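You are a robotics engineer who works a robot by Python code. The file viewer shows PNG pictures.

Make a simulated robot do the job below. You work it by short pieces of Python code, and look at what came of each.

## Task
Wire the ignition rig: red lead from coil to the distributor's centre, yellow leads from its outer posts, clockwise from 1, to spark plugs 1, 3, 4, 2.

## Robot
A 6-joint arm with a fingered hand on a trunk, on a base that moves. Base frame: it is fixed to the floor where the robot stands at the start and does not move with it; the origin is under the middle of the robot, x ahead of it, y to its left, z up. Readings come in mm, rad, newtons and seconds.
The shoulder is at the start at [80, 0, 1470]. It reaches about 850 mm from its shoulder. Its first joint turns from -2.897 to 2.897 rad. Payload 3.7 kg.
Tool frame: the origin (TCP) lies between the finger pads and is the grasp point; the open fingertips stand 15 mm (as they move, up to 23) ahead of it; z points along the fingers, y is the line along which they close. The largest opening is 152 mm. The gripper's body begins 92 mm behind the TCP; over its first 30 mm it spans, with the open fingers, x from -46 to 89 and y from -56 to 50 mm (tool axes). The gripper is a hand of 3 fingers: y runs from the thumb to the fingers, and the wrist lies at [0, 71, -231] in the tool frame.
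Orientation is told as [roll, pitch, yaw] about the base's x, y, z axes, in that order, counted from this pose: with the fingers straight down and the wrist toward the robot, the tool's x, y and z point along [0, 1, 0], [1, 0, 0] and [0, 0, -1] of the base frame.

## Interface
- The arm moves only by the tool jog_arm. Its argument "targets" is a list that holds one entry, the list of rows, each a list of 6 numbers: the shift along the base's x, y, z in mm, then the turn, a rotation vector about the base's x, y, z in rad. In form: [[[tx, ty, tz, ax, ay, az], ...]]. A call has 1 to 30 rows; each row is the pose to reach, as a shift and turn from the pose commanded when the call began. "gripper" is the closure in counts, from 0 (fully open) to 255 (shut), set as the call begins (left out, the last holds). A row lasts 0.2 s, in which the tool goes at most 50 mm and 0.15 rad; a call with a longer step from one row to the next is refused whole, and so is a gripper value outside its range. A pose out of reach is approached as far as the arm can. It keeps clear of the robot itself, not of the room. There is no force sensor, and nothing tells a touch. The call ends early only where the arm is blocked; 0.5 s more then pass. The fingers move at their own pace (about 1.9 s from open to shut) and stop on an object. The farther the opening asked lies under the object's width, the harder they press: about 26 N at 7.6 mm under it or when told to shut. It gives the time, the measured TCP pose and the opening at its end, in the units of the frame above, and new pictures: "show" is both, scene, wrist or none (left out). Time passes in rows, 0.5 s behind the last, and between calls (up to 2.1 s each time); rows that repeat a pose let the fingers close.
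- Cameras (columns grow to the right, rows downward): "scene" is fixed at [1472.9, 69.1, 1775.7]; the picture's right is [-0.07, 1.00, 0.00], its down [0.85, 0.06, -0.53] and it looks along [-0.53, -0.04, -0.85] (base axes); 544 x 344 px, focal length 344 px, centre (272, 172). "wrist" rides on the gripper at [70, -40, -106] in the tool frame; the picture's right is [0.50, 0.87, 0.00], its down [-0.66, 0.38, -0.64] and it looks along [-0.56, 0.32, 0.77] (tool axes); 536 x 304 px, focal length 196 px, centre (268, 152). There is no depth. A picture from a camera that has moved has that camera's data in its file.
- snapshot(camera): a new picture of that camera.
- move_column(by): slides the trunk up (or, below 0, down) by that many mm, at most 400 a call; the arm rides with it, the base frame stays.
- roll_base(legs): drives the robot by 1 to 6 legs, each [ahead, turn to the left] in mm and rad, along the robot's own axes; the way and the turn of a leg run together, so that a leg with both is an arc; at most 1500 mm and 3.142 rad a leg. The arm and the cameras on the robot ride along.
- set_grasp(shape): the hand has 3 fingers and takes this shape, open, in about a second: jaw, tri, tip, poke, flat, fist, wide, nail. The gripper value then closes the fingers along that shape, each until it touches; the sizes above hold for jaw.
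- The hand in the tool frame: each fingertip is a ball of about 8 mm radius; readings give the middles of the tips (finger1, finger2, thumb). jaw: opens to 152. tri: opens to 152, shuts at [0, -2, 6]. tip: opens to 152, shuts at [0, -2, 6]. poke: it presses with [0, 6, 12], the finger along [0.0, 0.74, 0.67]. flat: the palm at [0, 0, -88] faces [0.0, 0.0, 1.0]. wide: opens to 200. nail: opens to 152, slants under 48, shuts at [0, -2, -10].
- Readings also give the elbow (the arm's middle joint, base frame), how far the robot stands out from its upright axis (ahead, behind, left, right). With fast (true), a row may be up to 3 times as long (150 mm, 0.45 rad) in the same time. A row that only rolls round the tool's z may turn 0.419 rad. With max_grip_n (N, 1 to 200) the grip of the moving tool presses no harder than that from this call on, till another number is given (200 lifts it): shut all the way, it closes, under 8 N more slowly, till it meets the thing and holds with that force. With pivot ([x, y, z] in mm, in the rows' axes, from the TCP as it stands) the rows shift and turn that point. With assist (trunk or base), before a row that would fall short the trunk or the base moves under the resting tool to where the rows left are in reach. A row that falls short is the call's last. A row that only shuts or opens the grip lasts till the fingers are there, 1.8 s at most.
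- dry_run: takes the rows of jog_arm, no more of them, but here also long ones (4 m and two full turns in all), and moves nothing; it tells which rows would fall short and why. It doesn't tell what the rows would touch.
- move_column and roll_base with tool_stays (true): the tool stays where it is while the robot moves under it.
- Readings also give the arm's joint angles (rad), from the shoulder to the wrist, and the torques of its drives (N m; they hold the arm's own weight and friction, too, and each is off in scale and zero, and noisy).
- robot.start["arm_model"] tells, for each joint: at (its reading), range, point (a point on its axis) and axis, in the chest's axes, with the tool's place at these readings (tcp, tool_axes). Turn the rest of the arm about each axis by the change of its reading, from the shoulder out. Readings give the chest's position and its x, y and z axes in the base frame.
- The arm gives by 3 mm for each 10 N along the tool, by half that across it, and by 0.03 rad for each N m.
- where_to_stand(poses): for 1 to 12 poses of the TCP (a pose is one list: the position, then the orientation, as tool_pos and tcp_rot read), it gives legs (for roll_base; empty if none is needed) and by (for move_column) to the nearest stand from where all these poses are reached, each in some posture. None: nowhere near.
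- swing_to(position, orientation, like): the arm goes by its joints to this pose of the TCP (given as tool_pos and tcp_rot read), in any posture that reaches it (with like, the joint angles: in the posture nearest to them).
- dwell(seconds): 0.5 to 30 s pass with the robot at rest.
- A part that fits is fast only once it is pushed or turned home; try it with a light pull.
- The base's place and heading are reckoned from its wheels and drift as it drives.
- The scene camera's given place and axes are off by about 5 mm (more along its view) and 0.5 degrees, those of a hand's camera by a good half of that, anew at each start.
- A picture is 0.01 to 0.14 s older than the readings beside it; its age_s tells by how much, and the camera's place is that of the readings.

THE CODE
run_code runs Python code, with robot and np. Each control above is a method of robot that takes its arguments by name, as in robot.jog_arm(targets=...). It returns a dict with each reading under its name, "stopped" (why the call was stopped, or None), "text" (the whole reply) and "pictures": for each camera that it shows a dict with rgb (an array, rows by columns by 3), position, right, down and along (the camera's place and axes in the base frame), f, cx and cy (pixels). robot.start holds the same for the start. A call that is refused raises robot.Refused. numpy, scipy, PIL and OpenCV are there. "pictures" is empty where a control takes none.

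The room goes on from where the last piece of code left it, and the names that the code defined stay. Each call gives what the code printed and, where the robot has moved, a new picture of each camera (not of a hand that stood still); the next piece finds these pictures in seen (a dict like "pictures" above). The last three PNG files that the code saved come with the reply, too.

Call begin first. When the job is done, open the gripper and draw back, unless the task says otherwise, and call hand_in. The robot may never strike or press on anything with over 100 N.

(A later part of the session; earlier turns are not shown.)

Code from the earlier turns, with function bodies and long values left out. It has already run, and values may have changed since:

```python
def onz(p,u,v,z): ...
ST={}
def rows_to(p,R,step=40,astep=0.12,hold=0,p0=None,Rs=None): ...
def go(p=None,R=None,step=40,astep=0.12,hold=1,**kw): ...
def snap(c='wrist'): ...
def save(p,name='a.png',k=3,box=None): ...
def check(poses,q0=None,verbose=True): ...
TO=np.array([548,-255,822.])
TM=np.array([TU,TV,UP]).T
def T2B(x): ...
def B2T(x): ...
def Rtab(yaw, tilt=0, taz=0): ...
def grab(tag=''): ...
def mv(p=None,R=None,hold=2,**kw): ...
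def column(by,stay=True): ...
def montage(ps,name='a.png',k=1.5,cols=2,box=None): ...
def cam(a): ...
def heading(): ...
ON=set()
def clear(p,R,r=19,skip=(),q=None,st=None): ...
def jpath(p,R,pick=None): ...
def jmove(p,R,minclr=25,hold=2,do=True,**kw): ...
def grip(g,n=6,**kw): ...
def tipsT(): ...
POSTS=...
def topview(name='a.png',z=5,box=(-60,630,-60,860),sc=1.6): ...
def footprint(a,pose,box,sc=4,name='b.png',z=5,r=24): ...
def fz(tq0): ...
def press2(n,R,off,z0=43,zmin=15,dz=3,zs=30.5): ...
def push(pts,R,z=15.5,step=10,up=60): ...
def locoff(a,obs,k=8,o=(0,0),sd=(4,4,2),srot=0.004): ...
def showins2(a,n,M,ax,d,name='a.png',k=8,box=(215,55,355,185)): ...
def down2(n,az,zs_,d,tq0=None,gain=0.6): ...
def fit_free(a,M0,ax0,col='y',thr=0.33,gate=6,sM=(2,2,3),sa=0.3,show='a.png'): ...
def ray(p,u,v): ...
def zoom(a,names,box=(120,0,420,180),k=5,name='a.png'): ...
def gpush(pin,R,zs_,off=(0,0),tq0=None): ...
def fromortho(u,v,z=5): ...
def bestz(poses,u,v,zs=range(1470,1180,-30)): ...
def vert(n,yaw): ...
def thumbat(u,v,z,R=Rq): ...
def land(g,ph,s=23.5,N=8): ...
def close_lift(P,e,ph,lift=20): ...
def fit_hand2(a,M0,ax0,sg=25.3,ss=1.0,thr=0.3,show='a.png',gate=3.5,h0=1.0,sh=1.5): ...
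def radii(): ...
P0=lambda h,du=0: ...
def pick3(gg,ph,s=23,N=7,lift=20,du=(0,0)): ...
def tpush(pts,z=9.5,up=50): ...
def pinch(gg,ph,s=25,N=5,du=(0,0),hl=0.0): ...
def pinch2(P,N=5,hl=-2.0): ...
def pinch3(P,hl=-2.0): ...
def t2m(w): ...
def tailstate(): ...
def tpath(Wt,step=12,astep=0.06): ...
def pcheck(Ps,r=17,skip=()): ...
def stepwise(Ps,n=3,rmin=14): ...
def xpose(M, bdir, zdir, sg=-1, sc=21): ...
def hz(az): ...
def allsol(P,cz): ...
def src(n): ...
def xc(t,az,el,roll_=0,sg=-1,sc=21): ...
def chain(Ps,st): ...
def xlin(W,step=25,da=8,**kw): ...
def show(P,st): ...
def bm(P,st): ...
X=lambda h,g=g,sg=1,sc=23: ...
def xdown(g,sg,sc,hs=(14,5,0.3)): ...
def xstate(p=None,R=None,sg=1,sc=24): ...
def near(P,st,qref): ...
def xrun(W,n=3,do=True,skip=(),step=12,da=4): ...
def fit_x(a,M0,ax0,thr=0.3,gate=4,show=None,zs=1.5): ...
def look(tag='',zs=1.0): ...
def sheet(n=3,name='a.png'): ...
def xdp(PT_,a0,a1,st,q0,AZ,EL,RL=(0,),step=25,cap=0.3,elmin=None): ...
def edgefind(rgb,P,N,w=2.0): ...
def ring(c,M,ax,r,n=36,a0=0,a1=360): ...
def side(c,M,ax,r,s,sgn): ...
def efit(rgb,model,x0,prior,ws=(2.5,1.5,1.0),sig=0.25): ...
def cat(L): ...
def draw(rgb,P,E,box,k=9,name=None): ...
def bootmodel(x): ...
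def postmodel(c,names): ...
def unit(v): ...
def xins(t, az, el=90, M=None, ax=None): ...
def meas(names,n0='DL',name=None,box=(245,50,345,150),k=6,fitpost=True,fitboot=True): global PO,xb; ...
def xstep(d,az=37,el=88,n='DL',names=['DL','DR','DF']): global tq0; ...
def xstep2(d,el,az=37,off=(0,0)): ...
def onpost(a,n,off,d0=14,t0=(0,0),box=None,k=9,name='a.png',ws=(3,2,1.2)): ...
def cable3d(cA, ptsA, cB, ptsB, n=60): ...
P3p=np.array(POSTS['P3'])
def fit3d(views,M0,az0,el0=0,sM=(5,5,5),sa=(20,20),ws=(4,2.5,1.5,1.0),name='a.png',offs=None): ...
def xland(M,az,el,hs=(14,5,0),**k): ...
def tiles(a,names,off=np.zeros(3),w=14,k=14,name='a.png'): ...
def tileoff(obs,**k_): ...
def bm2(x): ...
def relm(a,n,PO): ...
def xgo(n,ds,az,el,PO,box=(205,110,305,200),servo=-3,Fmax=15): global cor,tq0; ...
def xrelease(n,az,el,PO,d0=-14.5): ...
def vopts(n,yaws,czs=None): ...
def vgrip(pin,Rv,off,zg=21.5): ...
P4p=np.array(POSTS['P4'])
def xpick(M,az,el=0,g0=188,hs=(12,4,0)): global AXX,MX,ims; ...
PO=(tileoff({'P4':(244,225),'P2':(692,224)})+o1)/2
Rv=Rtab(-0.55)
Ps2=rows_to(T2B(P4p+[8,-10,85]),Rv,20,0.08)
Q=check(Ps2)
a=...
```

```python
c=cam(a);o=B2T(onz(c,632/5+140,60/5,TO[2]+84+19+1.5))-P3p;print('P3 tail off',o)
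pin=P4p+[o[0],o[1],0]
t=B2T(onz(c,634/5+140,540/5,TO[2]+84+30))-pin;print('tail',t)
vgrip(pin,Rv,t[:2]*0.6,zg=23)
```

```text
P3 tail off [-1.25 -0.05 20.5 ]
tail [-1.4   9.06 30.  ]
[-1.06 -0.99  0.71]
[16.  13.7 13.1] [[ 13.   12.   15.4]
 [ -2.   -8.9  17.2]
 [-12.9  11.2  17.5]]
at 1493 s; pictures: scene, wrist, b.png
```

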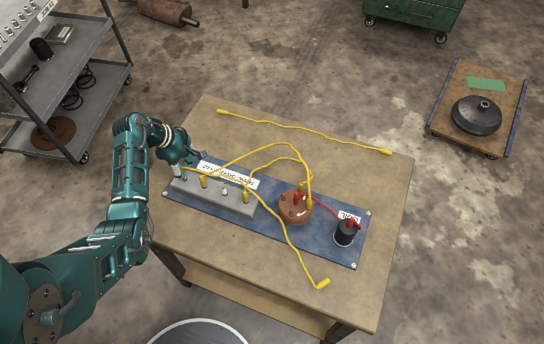

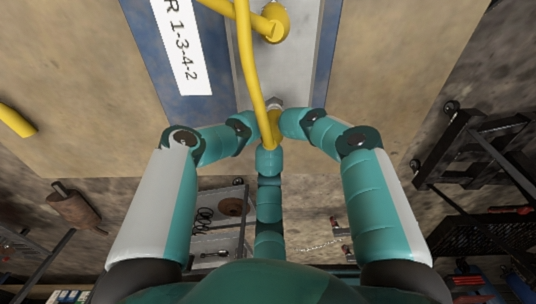

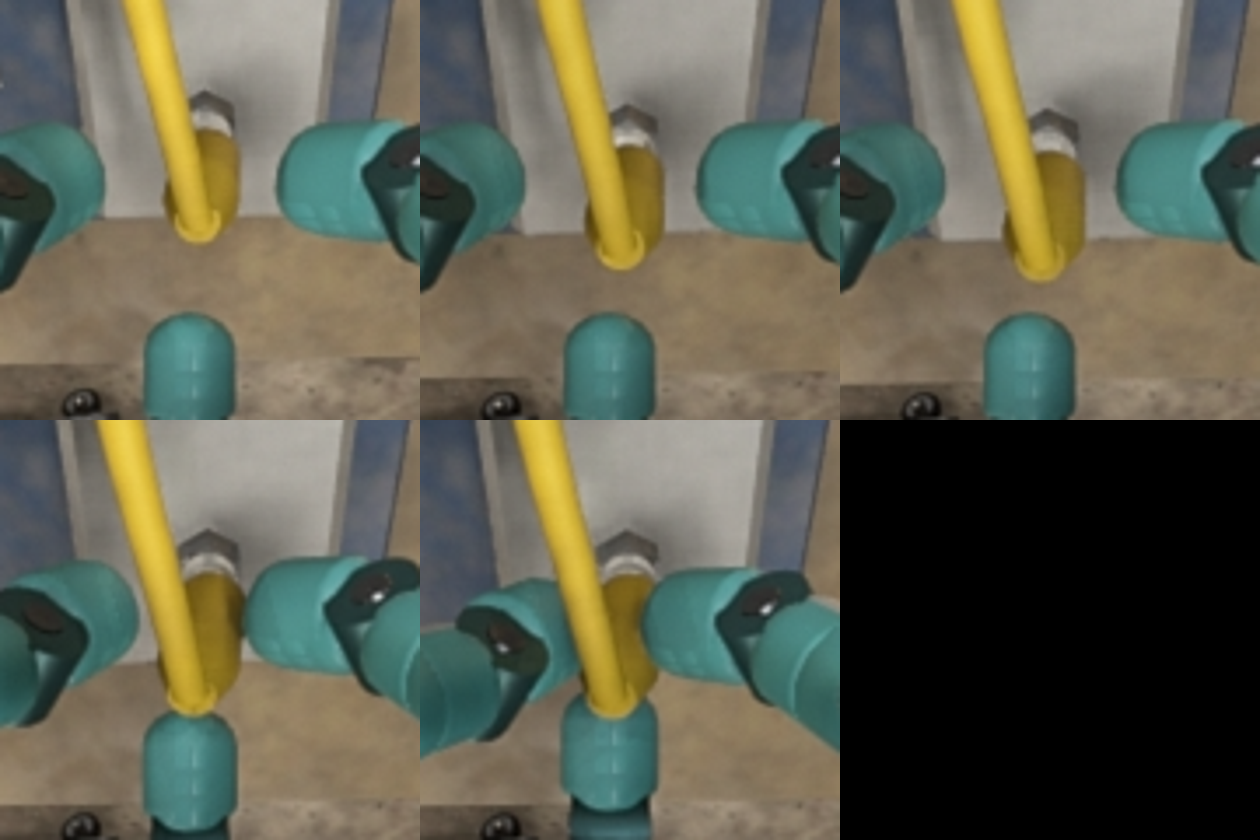

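```python
tq0=np.array(ST['r']['joint torques'])
mv(T2B(pin+[1.0,1.0,22]),Rv,step=1.5,hold=2);print(radii(),(tipsT().mean(0)-pin).round(1),fz(tq0))
go(gripper=255,max_grip_n=20,hold=3);print(radii(),(tipsT().mean(0)-pin).round(1),fz(tq0))
gpush(pin,Rv,[18,14,11,8,5,2,-1,-4],off=(1.0,0.8),tq0=tq0)
```

```text
[16.  13.7 13.5] [ 0.8  0.9 16.9] [-1.    2.65  0.85]
[15.8 12.4 12.1] [ 1.2  0.5 17.4] [-1.17  2.67 -0.16]
z 18 err [-0.8 -0.9  3.2] F [-0.7  3.   4.3] tips mean [ 1.2  0.  15.3] r [15.8 12.4 12.1]
z 14 err [0.1 1.4 6.8] F [-0.3  2.1  7.2] tips mean [ 2.2  2.3 15.2] r [16.  12.4 12.1]
z 11 err [-0.4 -0.3  8.5] F [ 0.3  3.4 10.1] tips mean [ 1.7  0.6 13.9] r [16.  12.4 12.1]
z 8 err [-0.8  0.2  8.3] F [1.4 2.6 9.6] tips mean [ 1.3  1.1 10.7] r [16.  12.4 12.1]
z 5 err [-1.2  1.1  9.9] F [ 0.3  3.3 11.2] tips mean [0.9 1.9 9.3] r [16.  12.4 12.1]
z 2 err [-1.4  1.1 12.5] F [ 1.5  4.2 15. ] tips mean [0.7 2.  8.9] r [16.  12.4 12.1]
z -1 err [ 0.4  1.2 15.5] F [ 2.   4.6 18.7] tips mean [2.5 2.1 8.9] r [16.  12.4 12.1]
z -4 err [ 0.3  1.  18.1] F [ 3.   5.1 20.9] tips mean [2.2 2.3 8.5] r [16.1 12.4 12.1]
at 1501 s; pictures: scene, wrist, a.png
```

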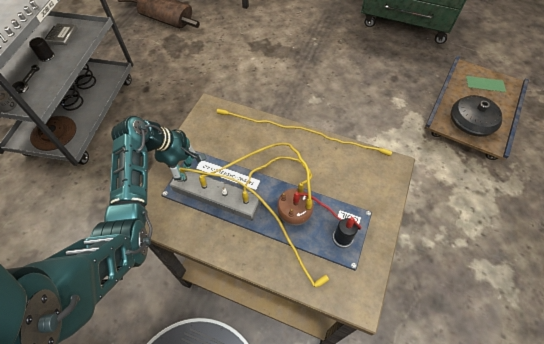

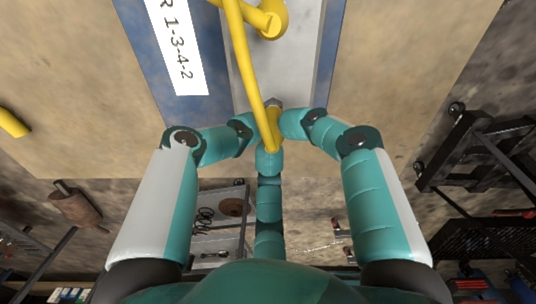

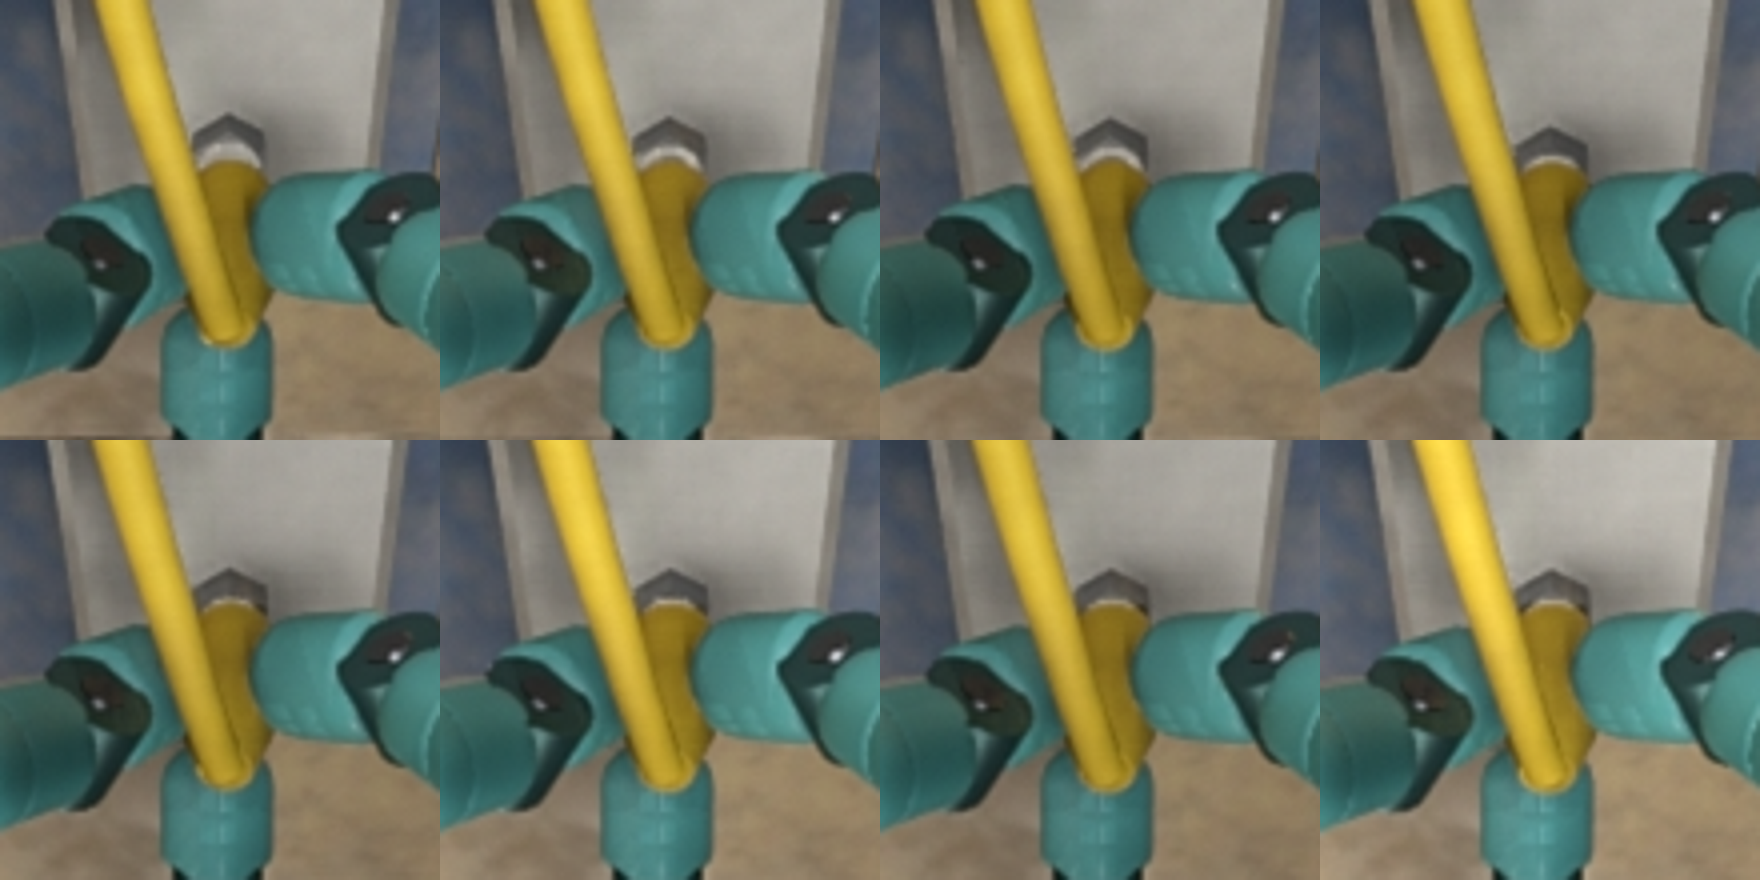

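```python
gpush(pin,Rv,[6,15,20,13,8,14],off=(1.4,1.6),tq0=tq0)
grip(190,3,max_grip_n=200)
mv(T2B(pin+[1,1,50]),Rv,step=8,hold=1);VF=grab();save(VF,'b.png',5,(170,20,370,200))
mv(T2B(pin+[40,-10,95]),Rtab(-0.4),step=15,hold=0)
column(1468-ST['chest'][2],stay=False)
mv(T2B([500,150,240]),Rtab(-0.2),step=25,hold=0)
Ps,Q=jpath(T2B([540,580,230]),Rtab(0.5));print(np.array([B2T(p) for p,R in Ps[::3]]).round().tolist())
topview('c.png',box=(130,630,-60,800),sc=1.8)
```

```text
z 6 err [-0.   0.3  8.7] F [ 0.7  3.8 10.2] tips mean [2.2 1.9 9.2] r [15.2 12.4 12.1]
z 15 err [ 0.1 -0.3  0.6] F [-2.2  1.5 -0.5] tips mean [ 2.3  1.3 10.1] r [15.2 12.4 12.1]
z 20 err [ 0.4 -0.3 -3.9] F [-3.   0.8 -6.2] tips mean [ 2.7  1.3 10.6] r [15.2 12.4 12.1]
z 13 err [-0.1 -0.3  2.6] F [1.2 0.8 1.6] tips mean [ 2.2  1.6 10.1] r [15.9 12.4 12.1]
z 8 err [-1.9  0.7  5.8] F [1.3 1.  7.7] tips mean [0.4 2.6 8.3] r [15.9 12.4 12.1]
z 14 err [-0.1 -0.4  0.5] F [-0.1 -0.3 -2. ] tips mean [2.3 1.5 9. ] r [15.9 12.4 12.1]
[[495.0, 147.0, 239.0], [474.0, 141.0, 241.0], [447.0, 142.0, 249.0], [416.0, 154.0, 261.0], [384.0, 179.0, 274.0], [354.0, 215.0, 287.0], [331.0, 263.0, 297.0], [318.0, 318.0, 301.0], [316.0, 377.0, 300.0], [327.0, 435.0, 294.0], [349.0, 487.0, 283.0], [380.0, 530.0, 269.0], [417.0, 561.0, 254.0], [457.0, 579.0, 241.0], [495.0, 586.0, 232.0], [530.0, 583.0, 229.0]]
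at 1515 s; pictures: scene, wrist, a.png, b.png, c.png
```

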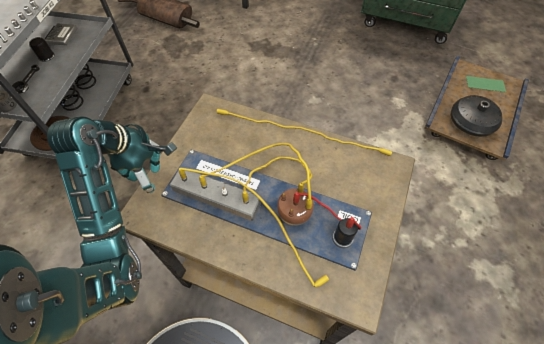

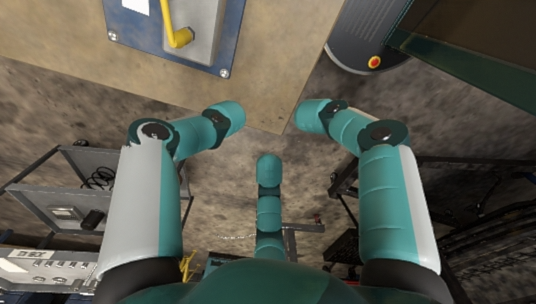

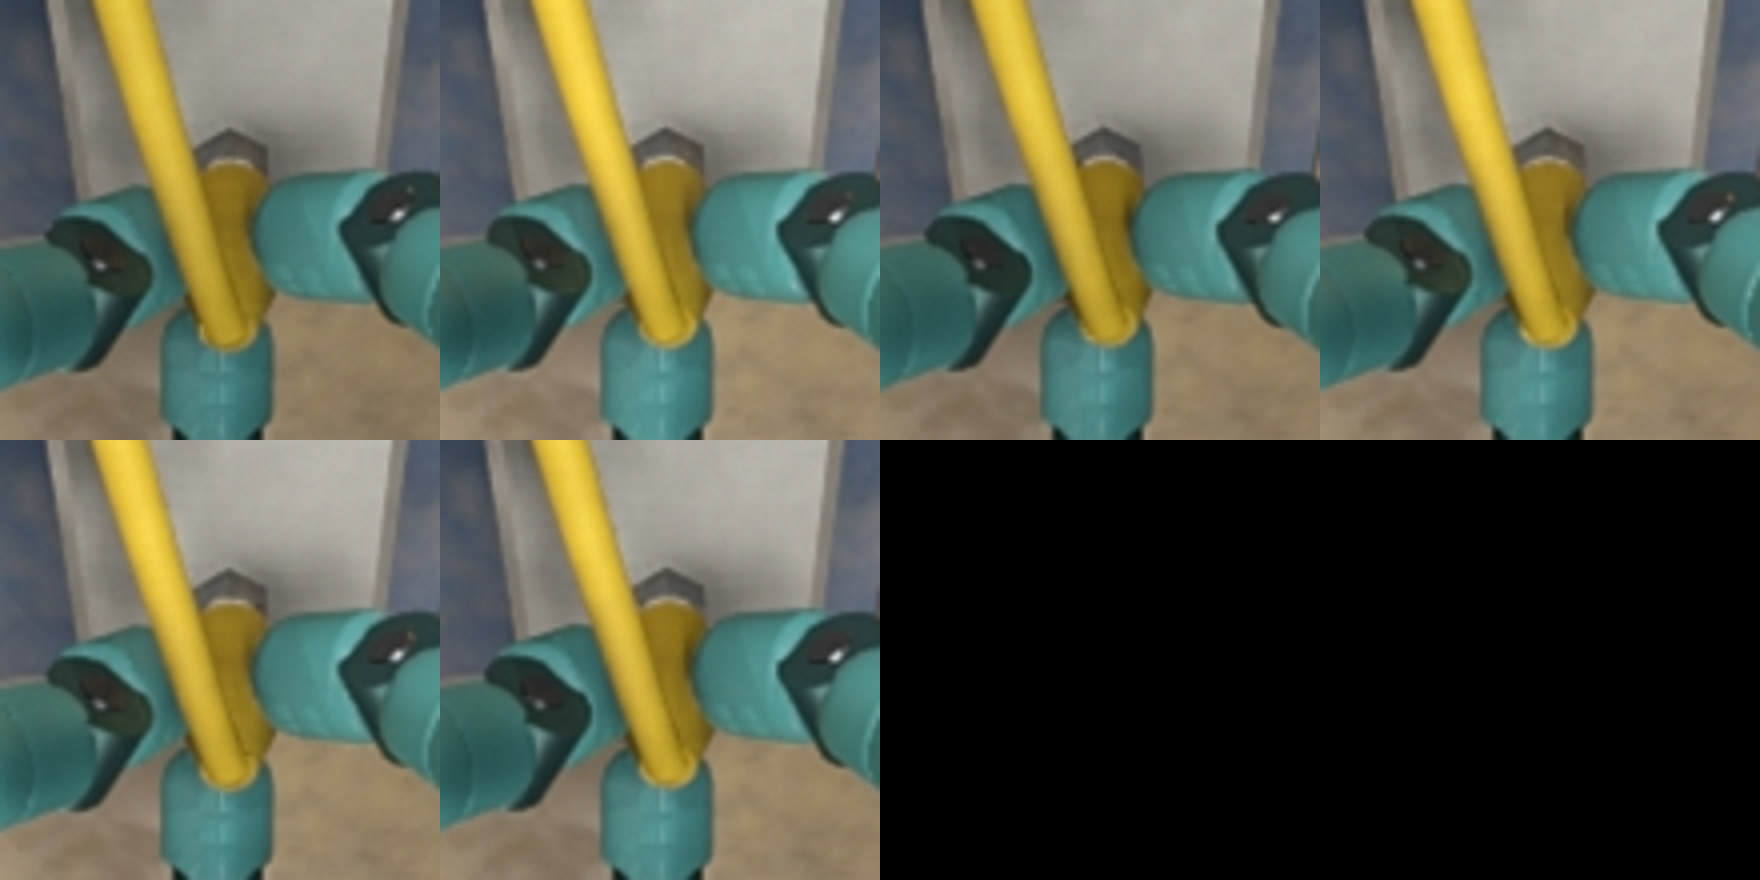

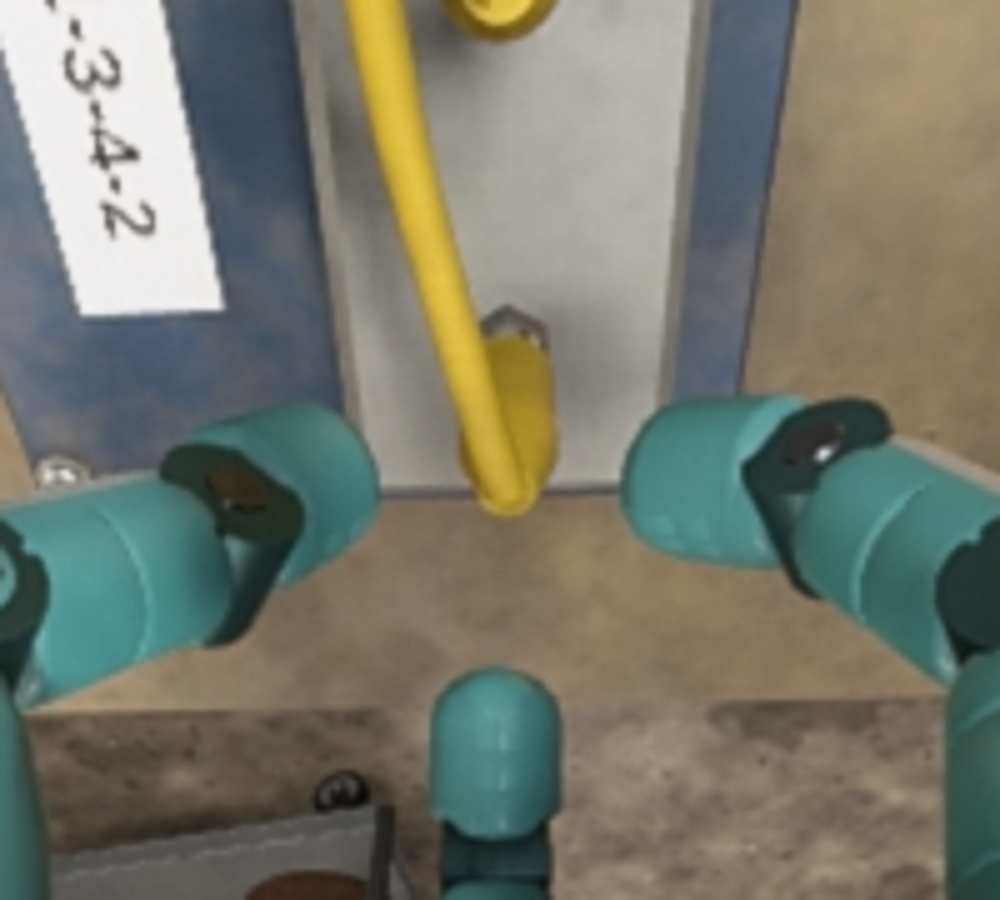

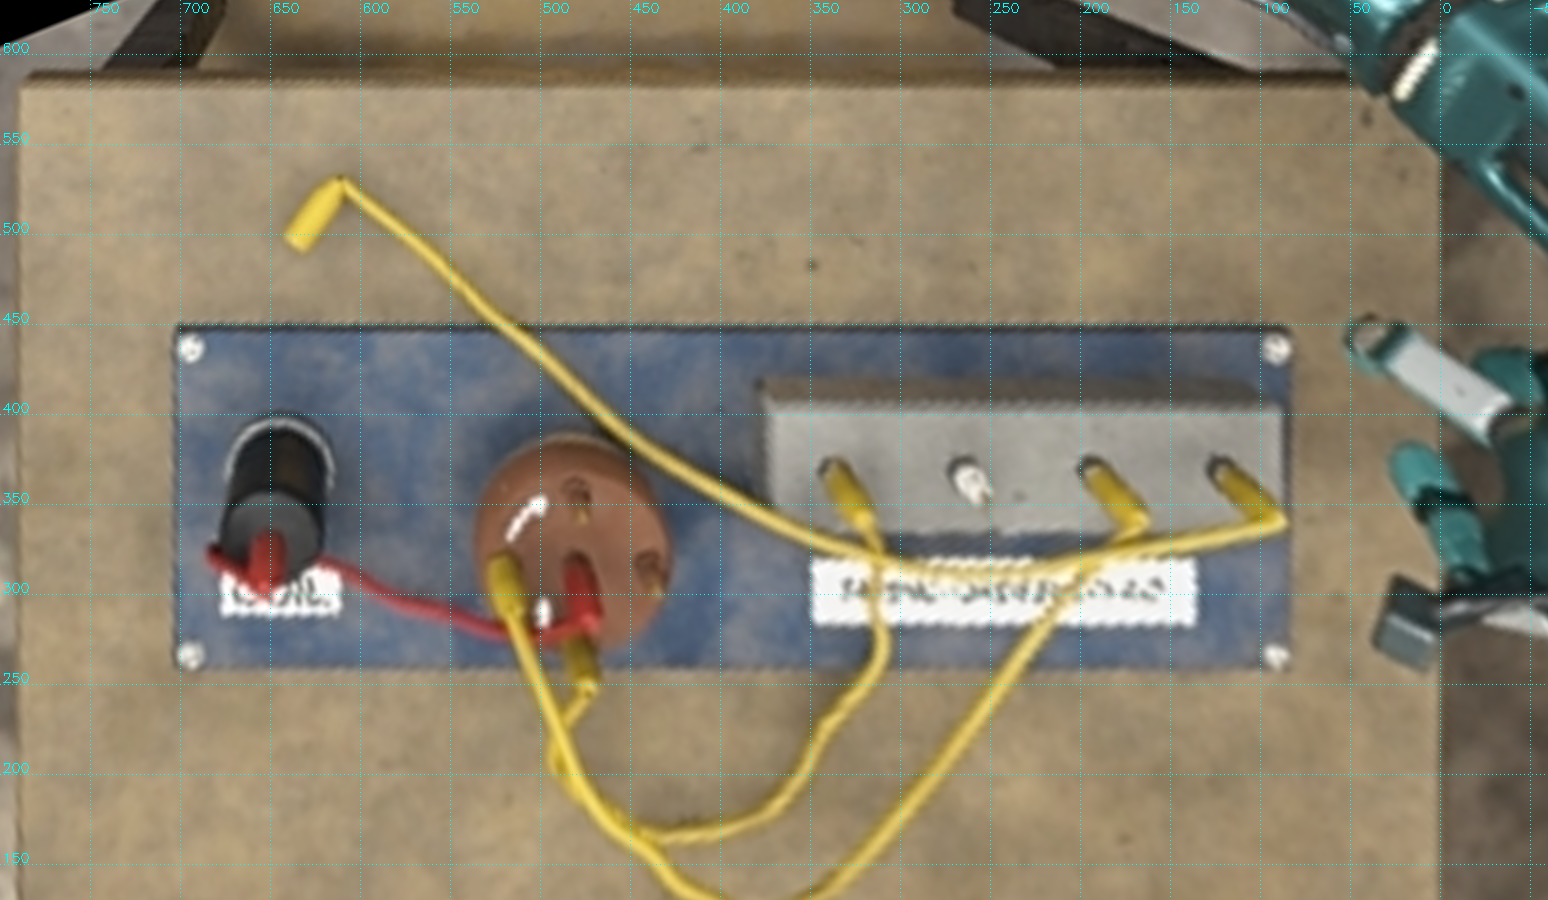

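```python
jmove(T2B([540,580,230]),Rtab(0.5),gripper=184)
kw=dict(sg=1,sc=22);DFp=np.array(POSTS['DF'])
mv(*xc([495,636,8.3+90],143,0,**kw),hold=3,step=25);v0=grab();print(ST['q'])
mv(*xc([495,636,8.3+45],143,0,**kw),hold=3,step=15);v1=grab()
mv(*xc([495,636,8.3+25],143,0,**kw),hold=3,step=15);v2=grab()
x=fit3d([v0,v1,v2],(495,636,10),143,-5);print(ST['q'])
footprint(v1,xc(x[:3],x[3],x[4],**kw),(450,590,560,690),6,r=28)
```

```text
jpath 47 clear (100.7, 'DC', 24) box [315. 140. 229.] [540. 586. 302.] q [ 0.87  0.32  0.    1.9   0.74 -1.94  2.14]
[ 0.89  0.49  0.    1.14  0.68 -1.78  1.41]
mouth [496.3 637.    8.2] az 140.2 el 9.5 sd [0.3 0.2 1.1 0.7 2.4]
[ 0.89  0.55  0.    0.76  0.67 -1.53  1.22]
at 1529 s; pictures: scene, wrist, a.png, b.png
```

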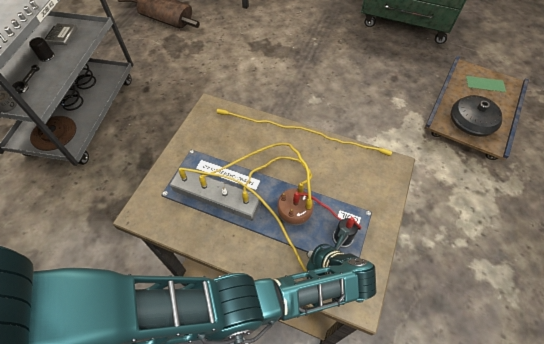

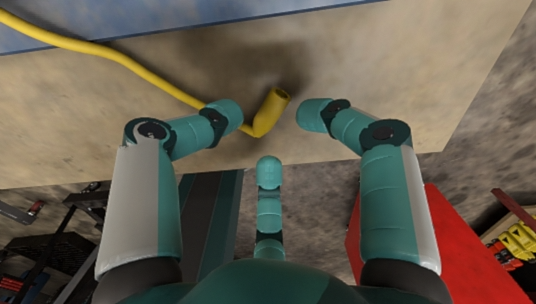

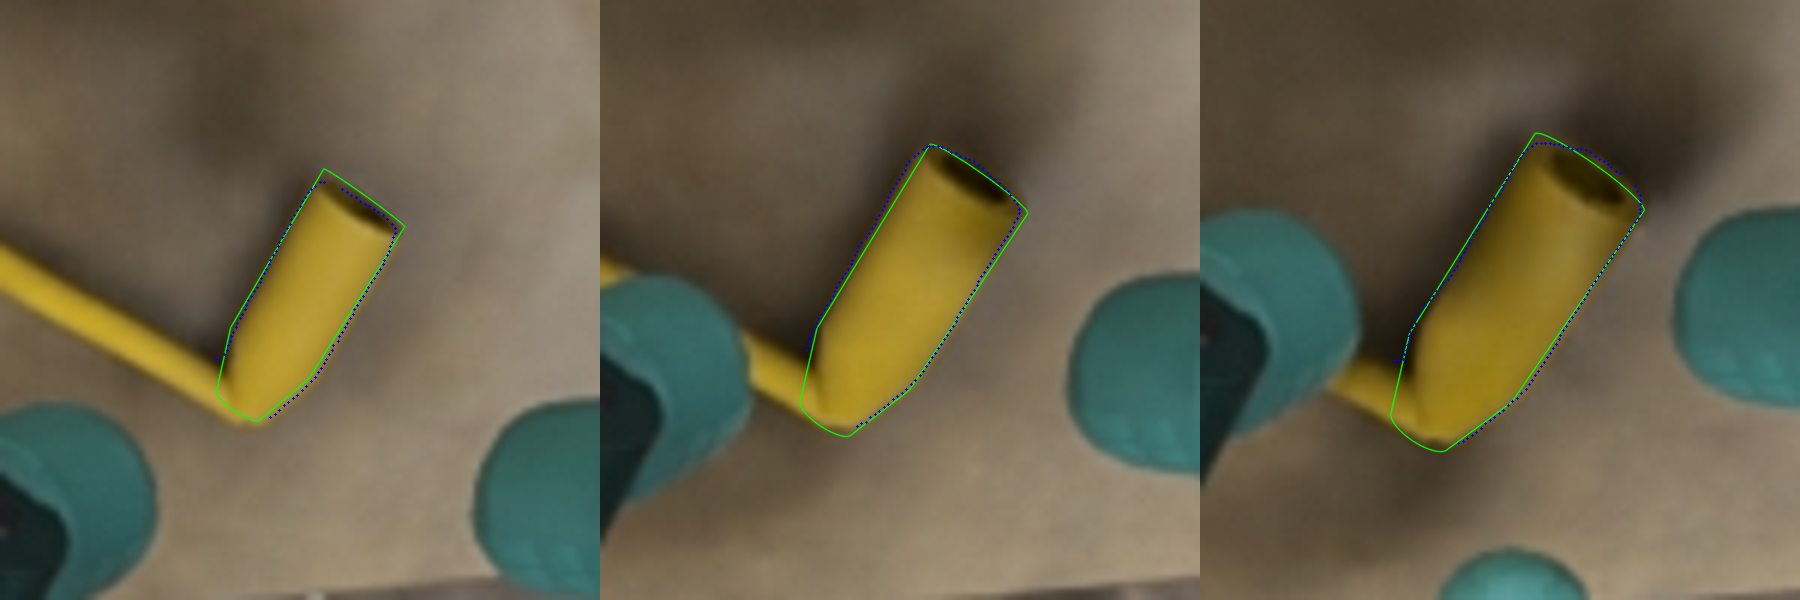

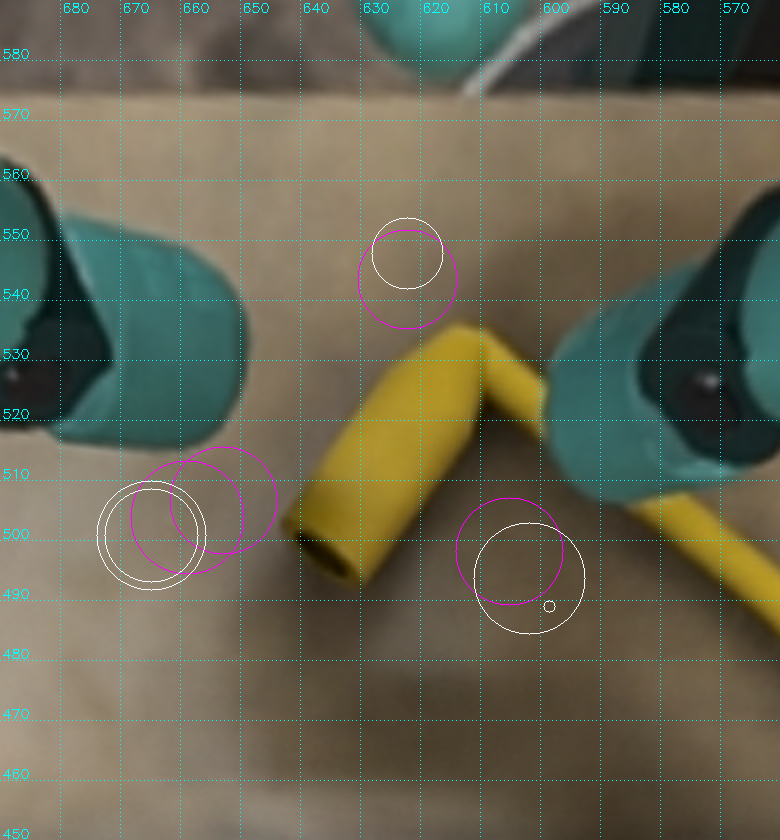

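```python
def rimfit(a,x0,prior=(3,3,1.5,8,10),name='a.png'):
    c=cam(a)
    def m(x):
        e=np.radians(x[4]);M=T2B(x[:3]);ax=TM@(-hz(x[3])*np.cos(e)+np.array([0,0,np.sin(e)]))
        L=[side(c,M,ax,8.15,np.arange(2,29,2.5),s_) for s_ in (1,-1)]
        if (c['position']-M)@ax<0:L.append(ring(c,M,ax,8.15,24))
        else:
            e2=np.cross(ax,unit(np.cross(ax,M-c['position'])));L.append(ring(c,M,ax,8.15,14,*((10,170) if e2@(M-c['position'])<0 else (190,350))))
        return cat(L)
    x,sd,P,E,rms=efit(a['rgb'],m,np.array(x0,float),np.array(prior,float),ws=(3,2,1.2,1));print(x.round(1),sd.round(1),'rms %.2f'%rms)
    b=P.mean(0).astype(int);draw(a['rgb'],P,E,(b[0]-40,b[1]-40,b[0]+40,b[1]+45),9,name);return x
x=rimfit(v2,(497,636,8.3,142,0))
for cz in (1390,1410,1430,1450):
    st=(np.r_[ST['chest'][:2],cz],heading())
    print(cz,[(az,[round(near(xc(DFp+[0,0,d],az,88,**kw),st,np.array([0.8,.3,0,.9,1.8,-.8,2.7]))[0],2) for d in (30,0,-24)]) for az in (35,42,48)])
for az in (35,42,48):print(az,[clear(*xc(DFp+[0,0,d],az,88,**kw),14,skip=('DF',)) for d in (20,-5,-15)])
```

```text
Traceback (most recent call last):
  File "code296", line 12, in <module>
    x=rimfit(v2,(497,636,8.3,142,0))
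  File "code296", line 10, in rimfit
    x,sd,P,E,rms=efit(a['rgb'],m,np.array(x0,float),np.array(prior,float),ws=(3,2,1.2,1));print(x.round(1),sd.round(1),'rms %.2f'%rms)
                 ~~~~^^^^^^^^^^^^^^^^^^^^^^^^^^^^^^^^^^^^^^^^^^^^^^^^^^^^^^^^^^^^^^^^^^^^
  File "code237", line 23, in efit
    r=least_squares(f,x,loss='soft_l1',f_scale=0.8);x=r.x
  File "code237", line 22, in f
    P,N=model(x);return np.r_[(((P-E)*N).sum(1)[ok])/sig*np.sqrt(min(1,25/ok.sum())),(x-x0)/prior]
                                 ~^~
ValueError: operands could not be broadcast together with shapes (36,2) (46,2)
at 1529 s; pictures: none, as the robot has not moved
```

```python
def rimfit(a,x0,prior=(3,3,1.5,8,10),name='a.png'):
    c=cam(a)
    def un(x):
        e=np.radians(x[4]);return T2B(x[:3]),TM@(-hz(x[3])*np.cos(e)+np.array([0,0,np.sin(e)]))
    M,ax=un(x0);front=(c['position']-M)@ax<0;e2=np.cross(ax,unit(np.cross(ax,M-c['position'])));rng=(10,170) if e2@(M-c['position'])<0 else (190,350)
    def m(x):
        M,ax=un(x);return cat([side(c,M,ax,8.15,np.arange(2,29,2.5),s_) for s_ in (1,-1)]+[ring(c,M,ax,8.15,24) if front else ring(c,M,ax,8.15,14,*rng)])
    x,sd,P,E,rms=efit(a['rgb'],m,np.array(x0,float),np.array(prior,float),ws=(3,2,1.2,1));print(x.round(1),sd.round(1),'rms %.2f'%rms)
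    b=P.mean(0).astype(int);draw(a['rgb'],P,E,(b[0]-40,b[1]-40,b[0]+40,b[1]+45),9,name);return x
x=rimfit(v2,(497.5,635,8.3,142,-2))
for cz in (1390,1410,1430,1450):
    st=(np.r_[ST['chest'][:2],cz],heading())
    print(cz,[(az,[round(float(near(xc(DFp+[0,0,d],az,88,**kw),st,np.array([0.8,.3,0,.9,1.8,-.8,2.7]))[0]),2) for d in (30,0,-24)]) for az in (35,42,48)])
for az in (35,42,48):print(az,[clear(*xc(DFp+[0,0,d],az,88,**kw),14,skip=('DF',)) for d in (20,-5,-15)])
```

```text
[497.6 636.6   8.2 142.2   4.5] [0.4 0.1 0.8 0.4 0.6] rms 0.19
1390 [(35, [0.02, 0.2, 0.35]), (42, [0.03, 0.2, 0.35]), (48, [0.07, 0.23, 0.39])]
1410 [(35, [0.14, 0.33, 0.49]), (42, [0.15, 0.33, 0.49]), (48, [0.17, 0.36, 0.47])]
1430 [(35, [0.26, 0.46, 0.63]), (42, [0.26, 0.46, 0.44]), (48, [0.3, 0.53, -1.0])]
1450 [(35, [0.39, 0.6, 0.4]), (42, [0.39, 0.52, -1.0]), (48, [0.44, -1.0, -1.0])]
35 [(14.8, 'DC', 24), (11.5, 'cap', 2), (3.5, 'cap', 2)]
42 [(13.9, 'DC', 24), (11.7, 'DL', 26), (3.9, 'cap', 2)]
48 [(13.2, 'DC', 24), (9.0, 'DL', 26), (4.0, 'cap', 2)]
at 1529 s; pictures: a.png
```

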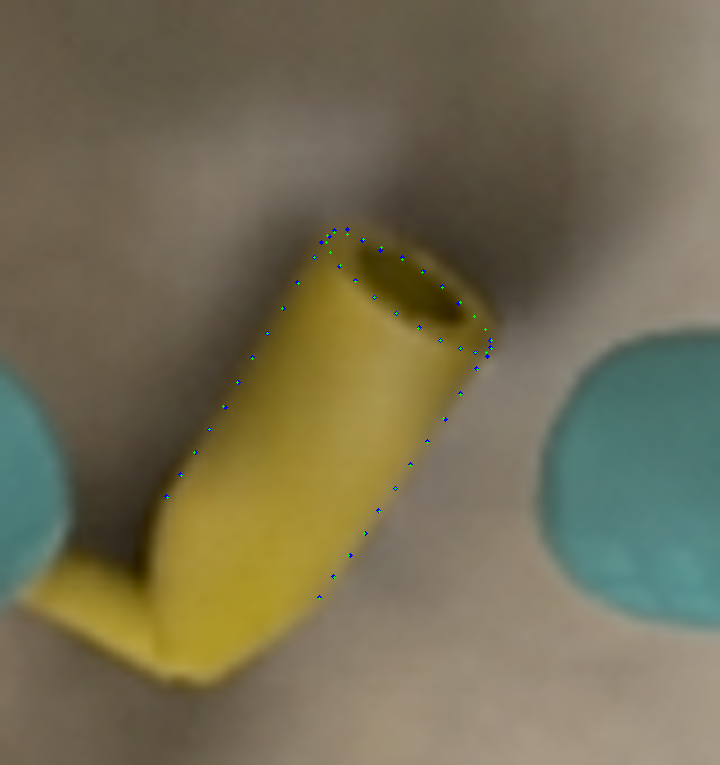

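```python
column(1428-ST['chest'][2])
xpick((497.3,636.8,8.0),142)
```

```text
h 12 err [ 0.9 -1.  -0. ] tips z [19.  19.2 20. ] [27.7 27.6 29. ]
h 4 err [ 0.1 -0.5 -0.2] tips z [11.2 11.4 12.2] [27.7 27.6 29. ]
h 0 err [ 0.1  0.5 -0.3] tips z [7.3 7.5 8.3] [27.7 27.6 29. ]
open [[24.0, 13.8, 6.5], [-24.2, 13.2, 6.2], [-0.7, -29.0, 5.6]] M [25.11 -4.76  5.13] ax [-0.94 -0.08 -0.33] dist [18.63 27.57 24.1 ] s [-0.81 44.67 25.94] dz [ 1.1  15.88  9.07] n 143
4.5 [[14.3, 8.6, 5.8], [-17.0, 9.5, 4.8], [0.9, -19.7, 7.3]] M [24.22 -6.44  5.54] ax [-1.    0.06 -0.06] dist [14.43 13.5  15.02] s [10.8  42.09 22.3 ] dz [0.95 1.95 3.18] n 31
[8.2 9.2 6.8]
up [[15.6, 7.7, 6.0], [-15.5, 8.9, 4.6], [0.9, -19.7, 7.3]] M [25.44 -9.29  5.23] ax [-0.97  0.1  -0.2 ] dist [16.17 15.96 14.53] s [11.16 41.87 22.45] dz [3.   7.75 6.56] n 82
7 [[12.9, 7.5, 5.3], [-12.6, 7.1, 4.4], [-0.9, -20.7, 7.2]] M [24.28 -7.86  5.34] ax [-1.    0.09  0.03] dist [14.24 11.67 15.17] s [12.75 38.06 23.92] dz [-0.47 -2.23  1.05] n 42
9.5 [[12.2, 7.0, 3.4], [-12.6, 7.6, 4.0], [-0.6, -18.5, 7.4]] M [25.34 -6.49  4.96] ax [-0.99 -0.04 -0.1 ] dist [13.98 15.73 12.08] s [12.71 37.3  26.02] dz [-0.35  2.59  4.92] n 43
12 [[11.2, 5.3, 4.2], [-11.2, 7.4, 3.7], [-0.1, -20.0, 7.6]] M [25.18 -9.04  5.1 ] ax [-0.99  0.09 -0.05] dist [13.   13.04 13.72] s [15.26 37.76 24.03] dz [-0.19  0.34  3.61] n 45
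at 1540 s; pictures: scene, wrist, a.png
```

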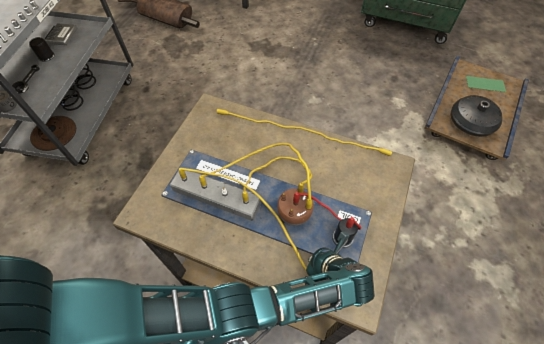

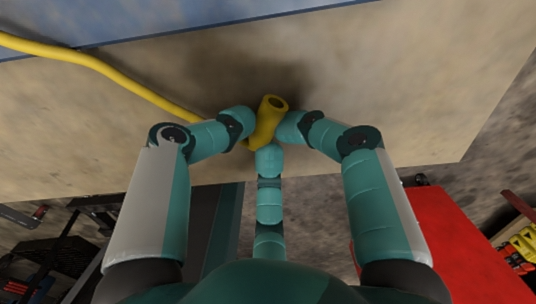

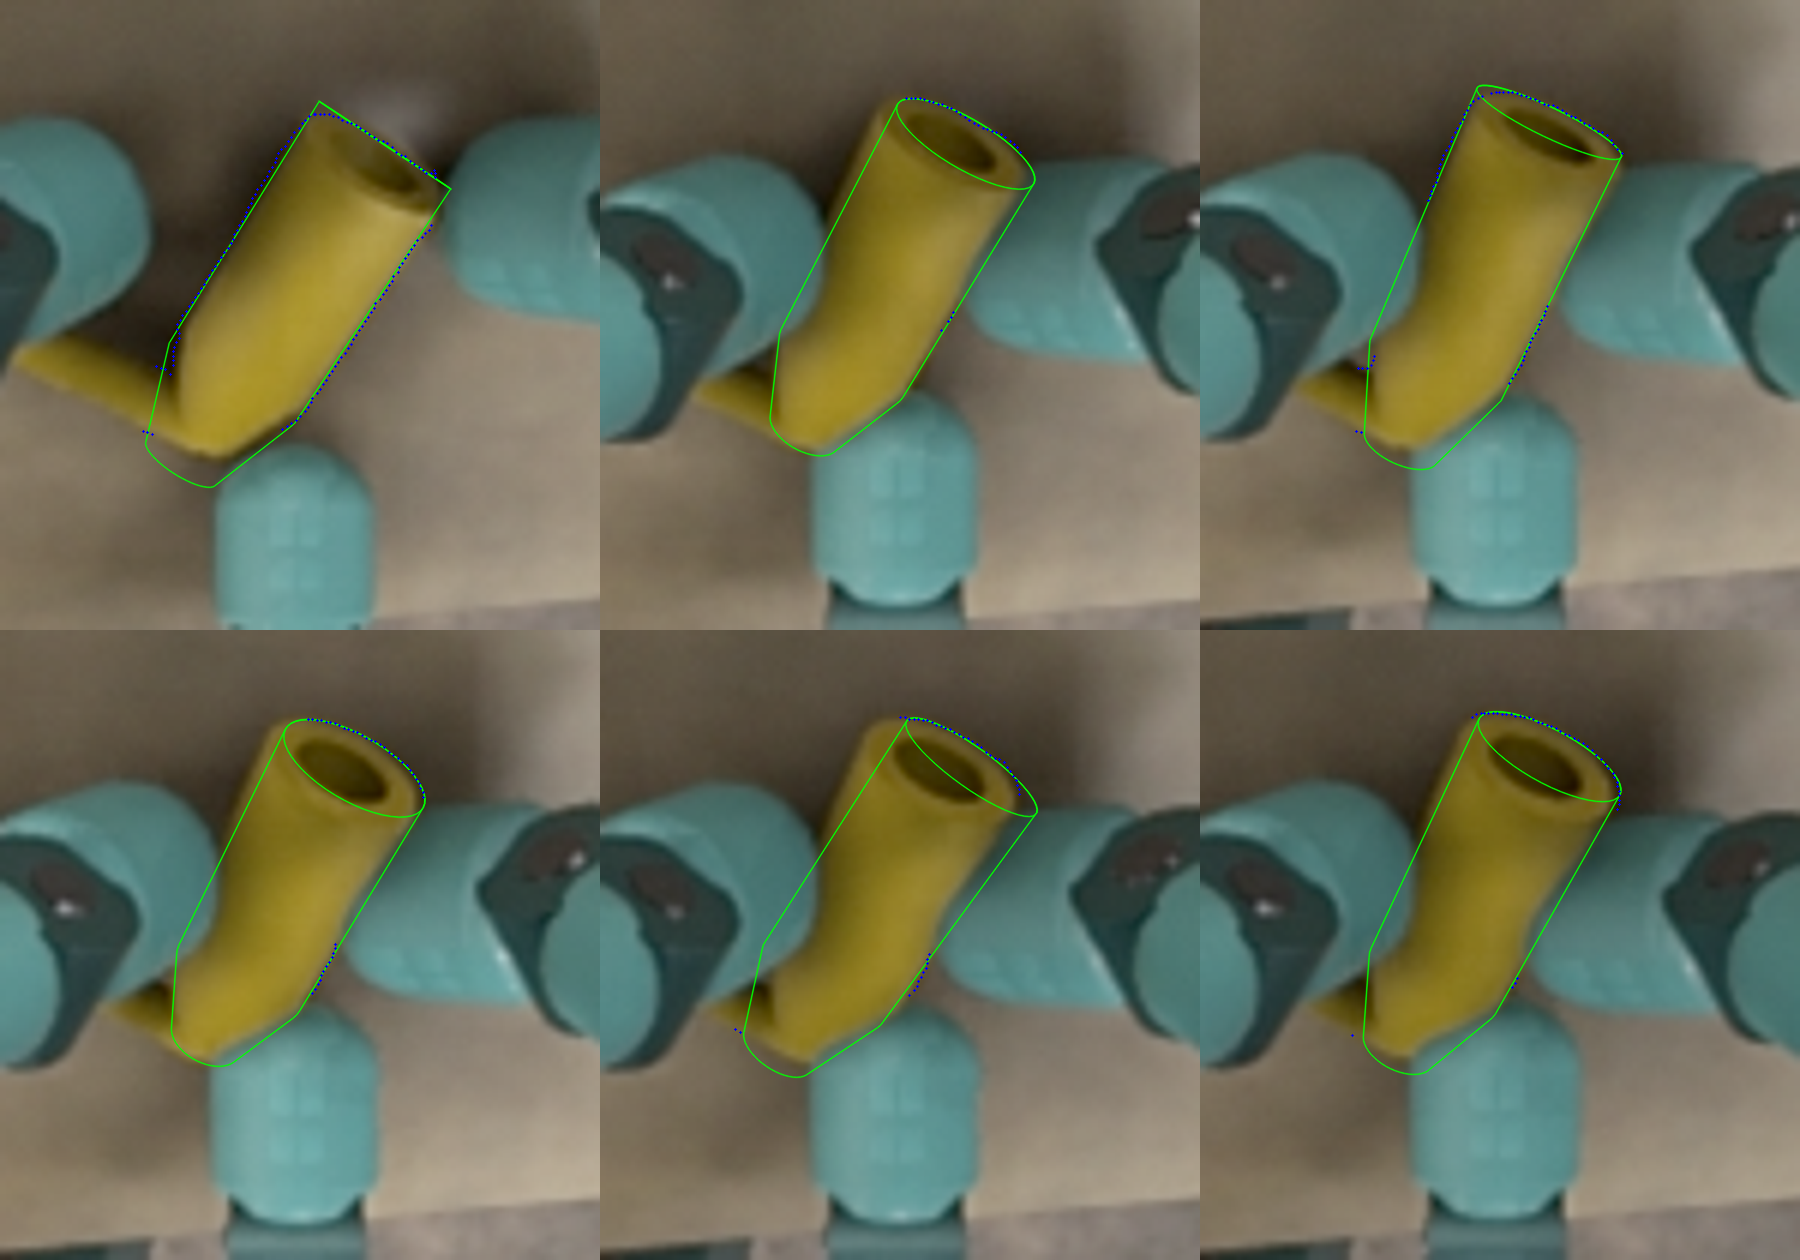

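```python
print(xstate(**kw))
L=xrun([[512,648,45,122,8],[540,660,110,102,22],[568,660,175,88,38]],n=6)
if L:montage(L[-3:],'a.png',3.5,3,(190,70,340,230));save(snap('scene'),'b.png',5,(100,120,420,330))
```

```text
[497.91 635.89  15.94 142.    -0.  ]
ok; min margin 0.16 end [ 1.17  0.64  0.    1.14  0.95 -1.85  2.5 ]
clear (11.4, 'table')
[512. 648.  45. 122.   8.] [12.4 13.4 20. ] [4.2 3.7 7.6]
[536. 658. 101. 105.  20.] [12.4 12.4 20. ] [4.2 3.7 7.6]
[563. 660. 164.  90.  35.] [14.  12.4 20. ] [3.8 3.7 7.6]
[568. 660. 175.  88.  38.] [14.  13.1 18.9] [3.8 4.8 6.4]
at 1547 s; pictures: scene, wrist, a.png, b.png
```

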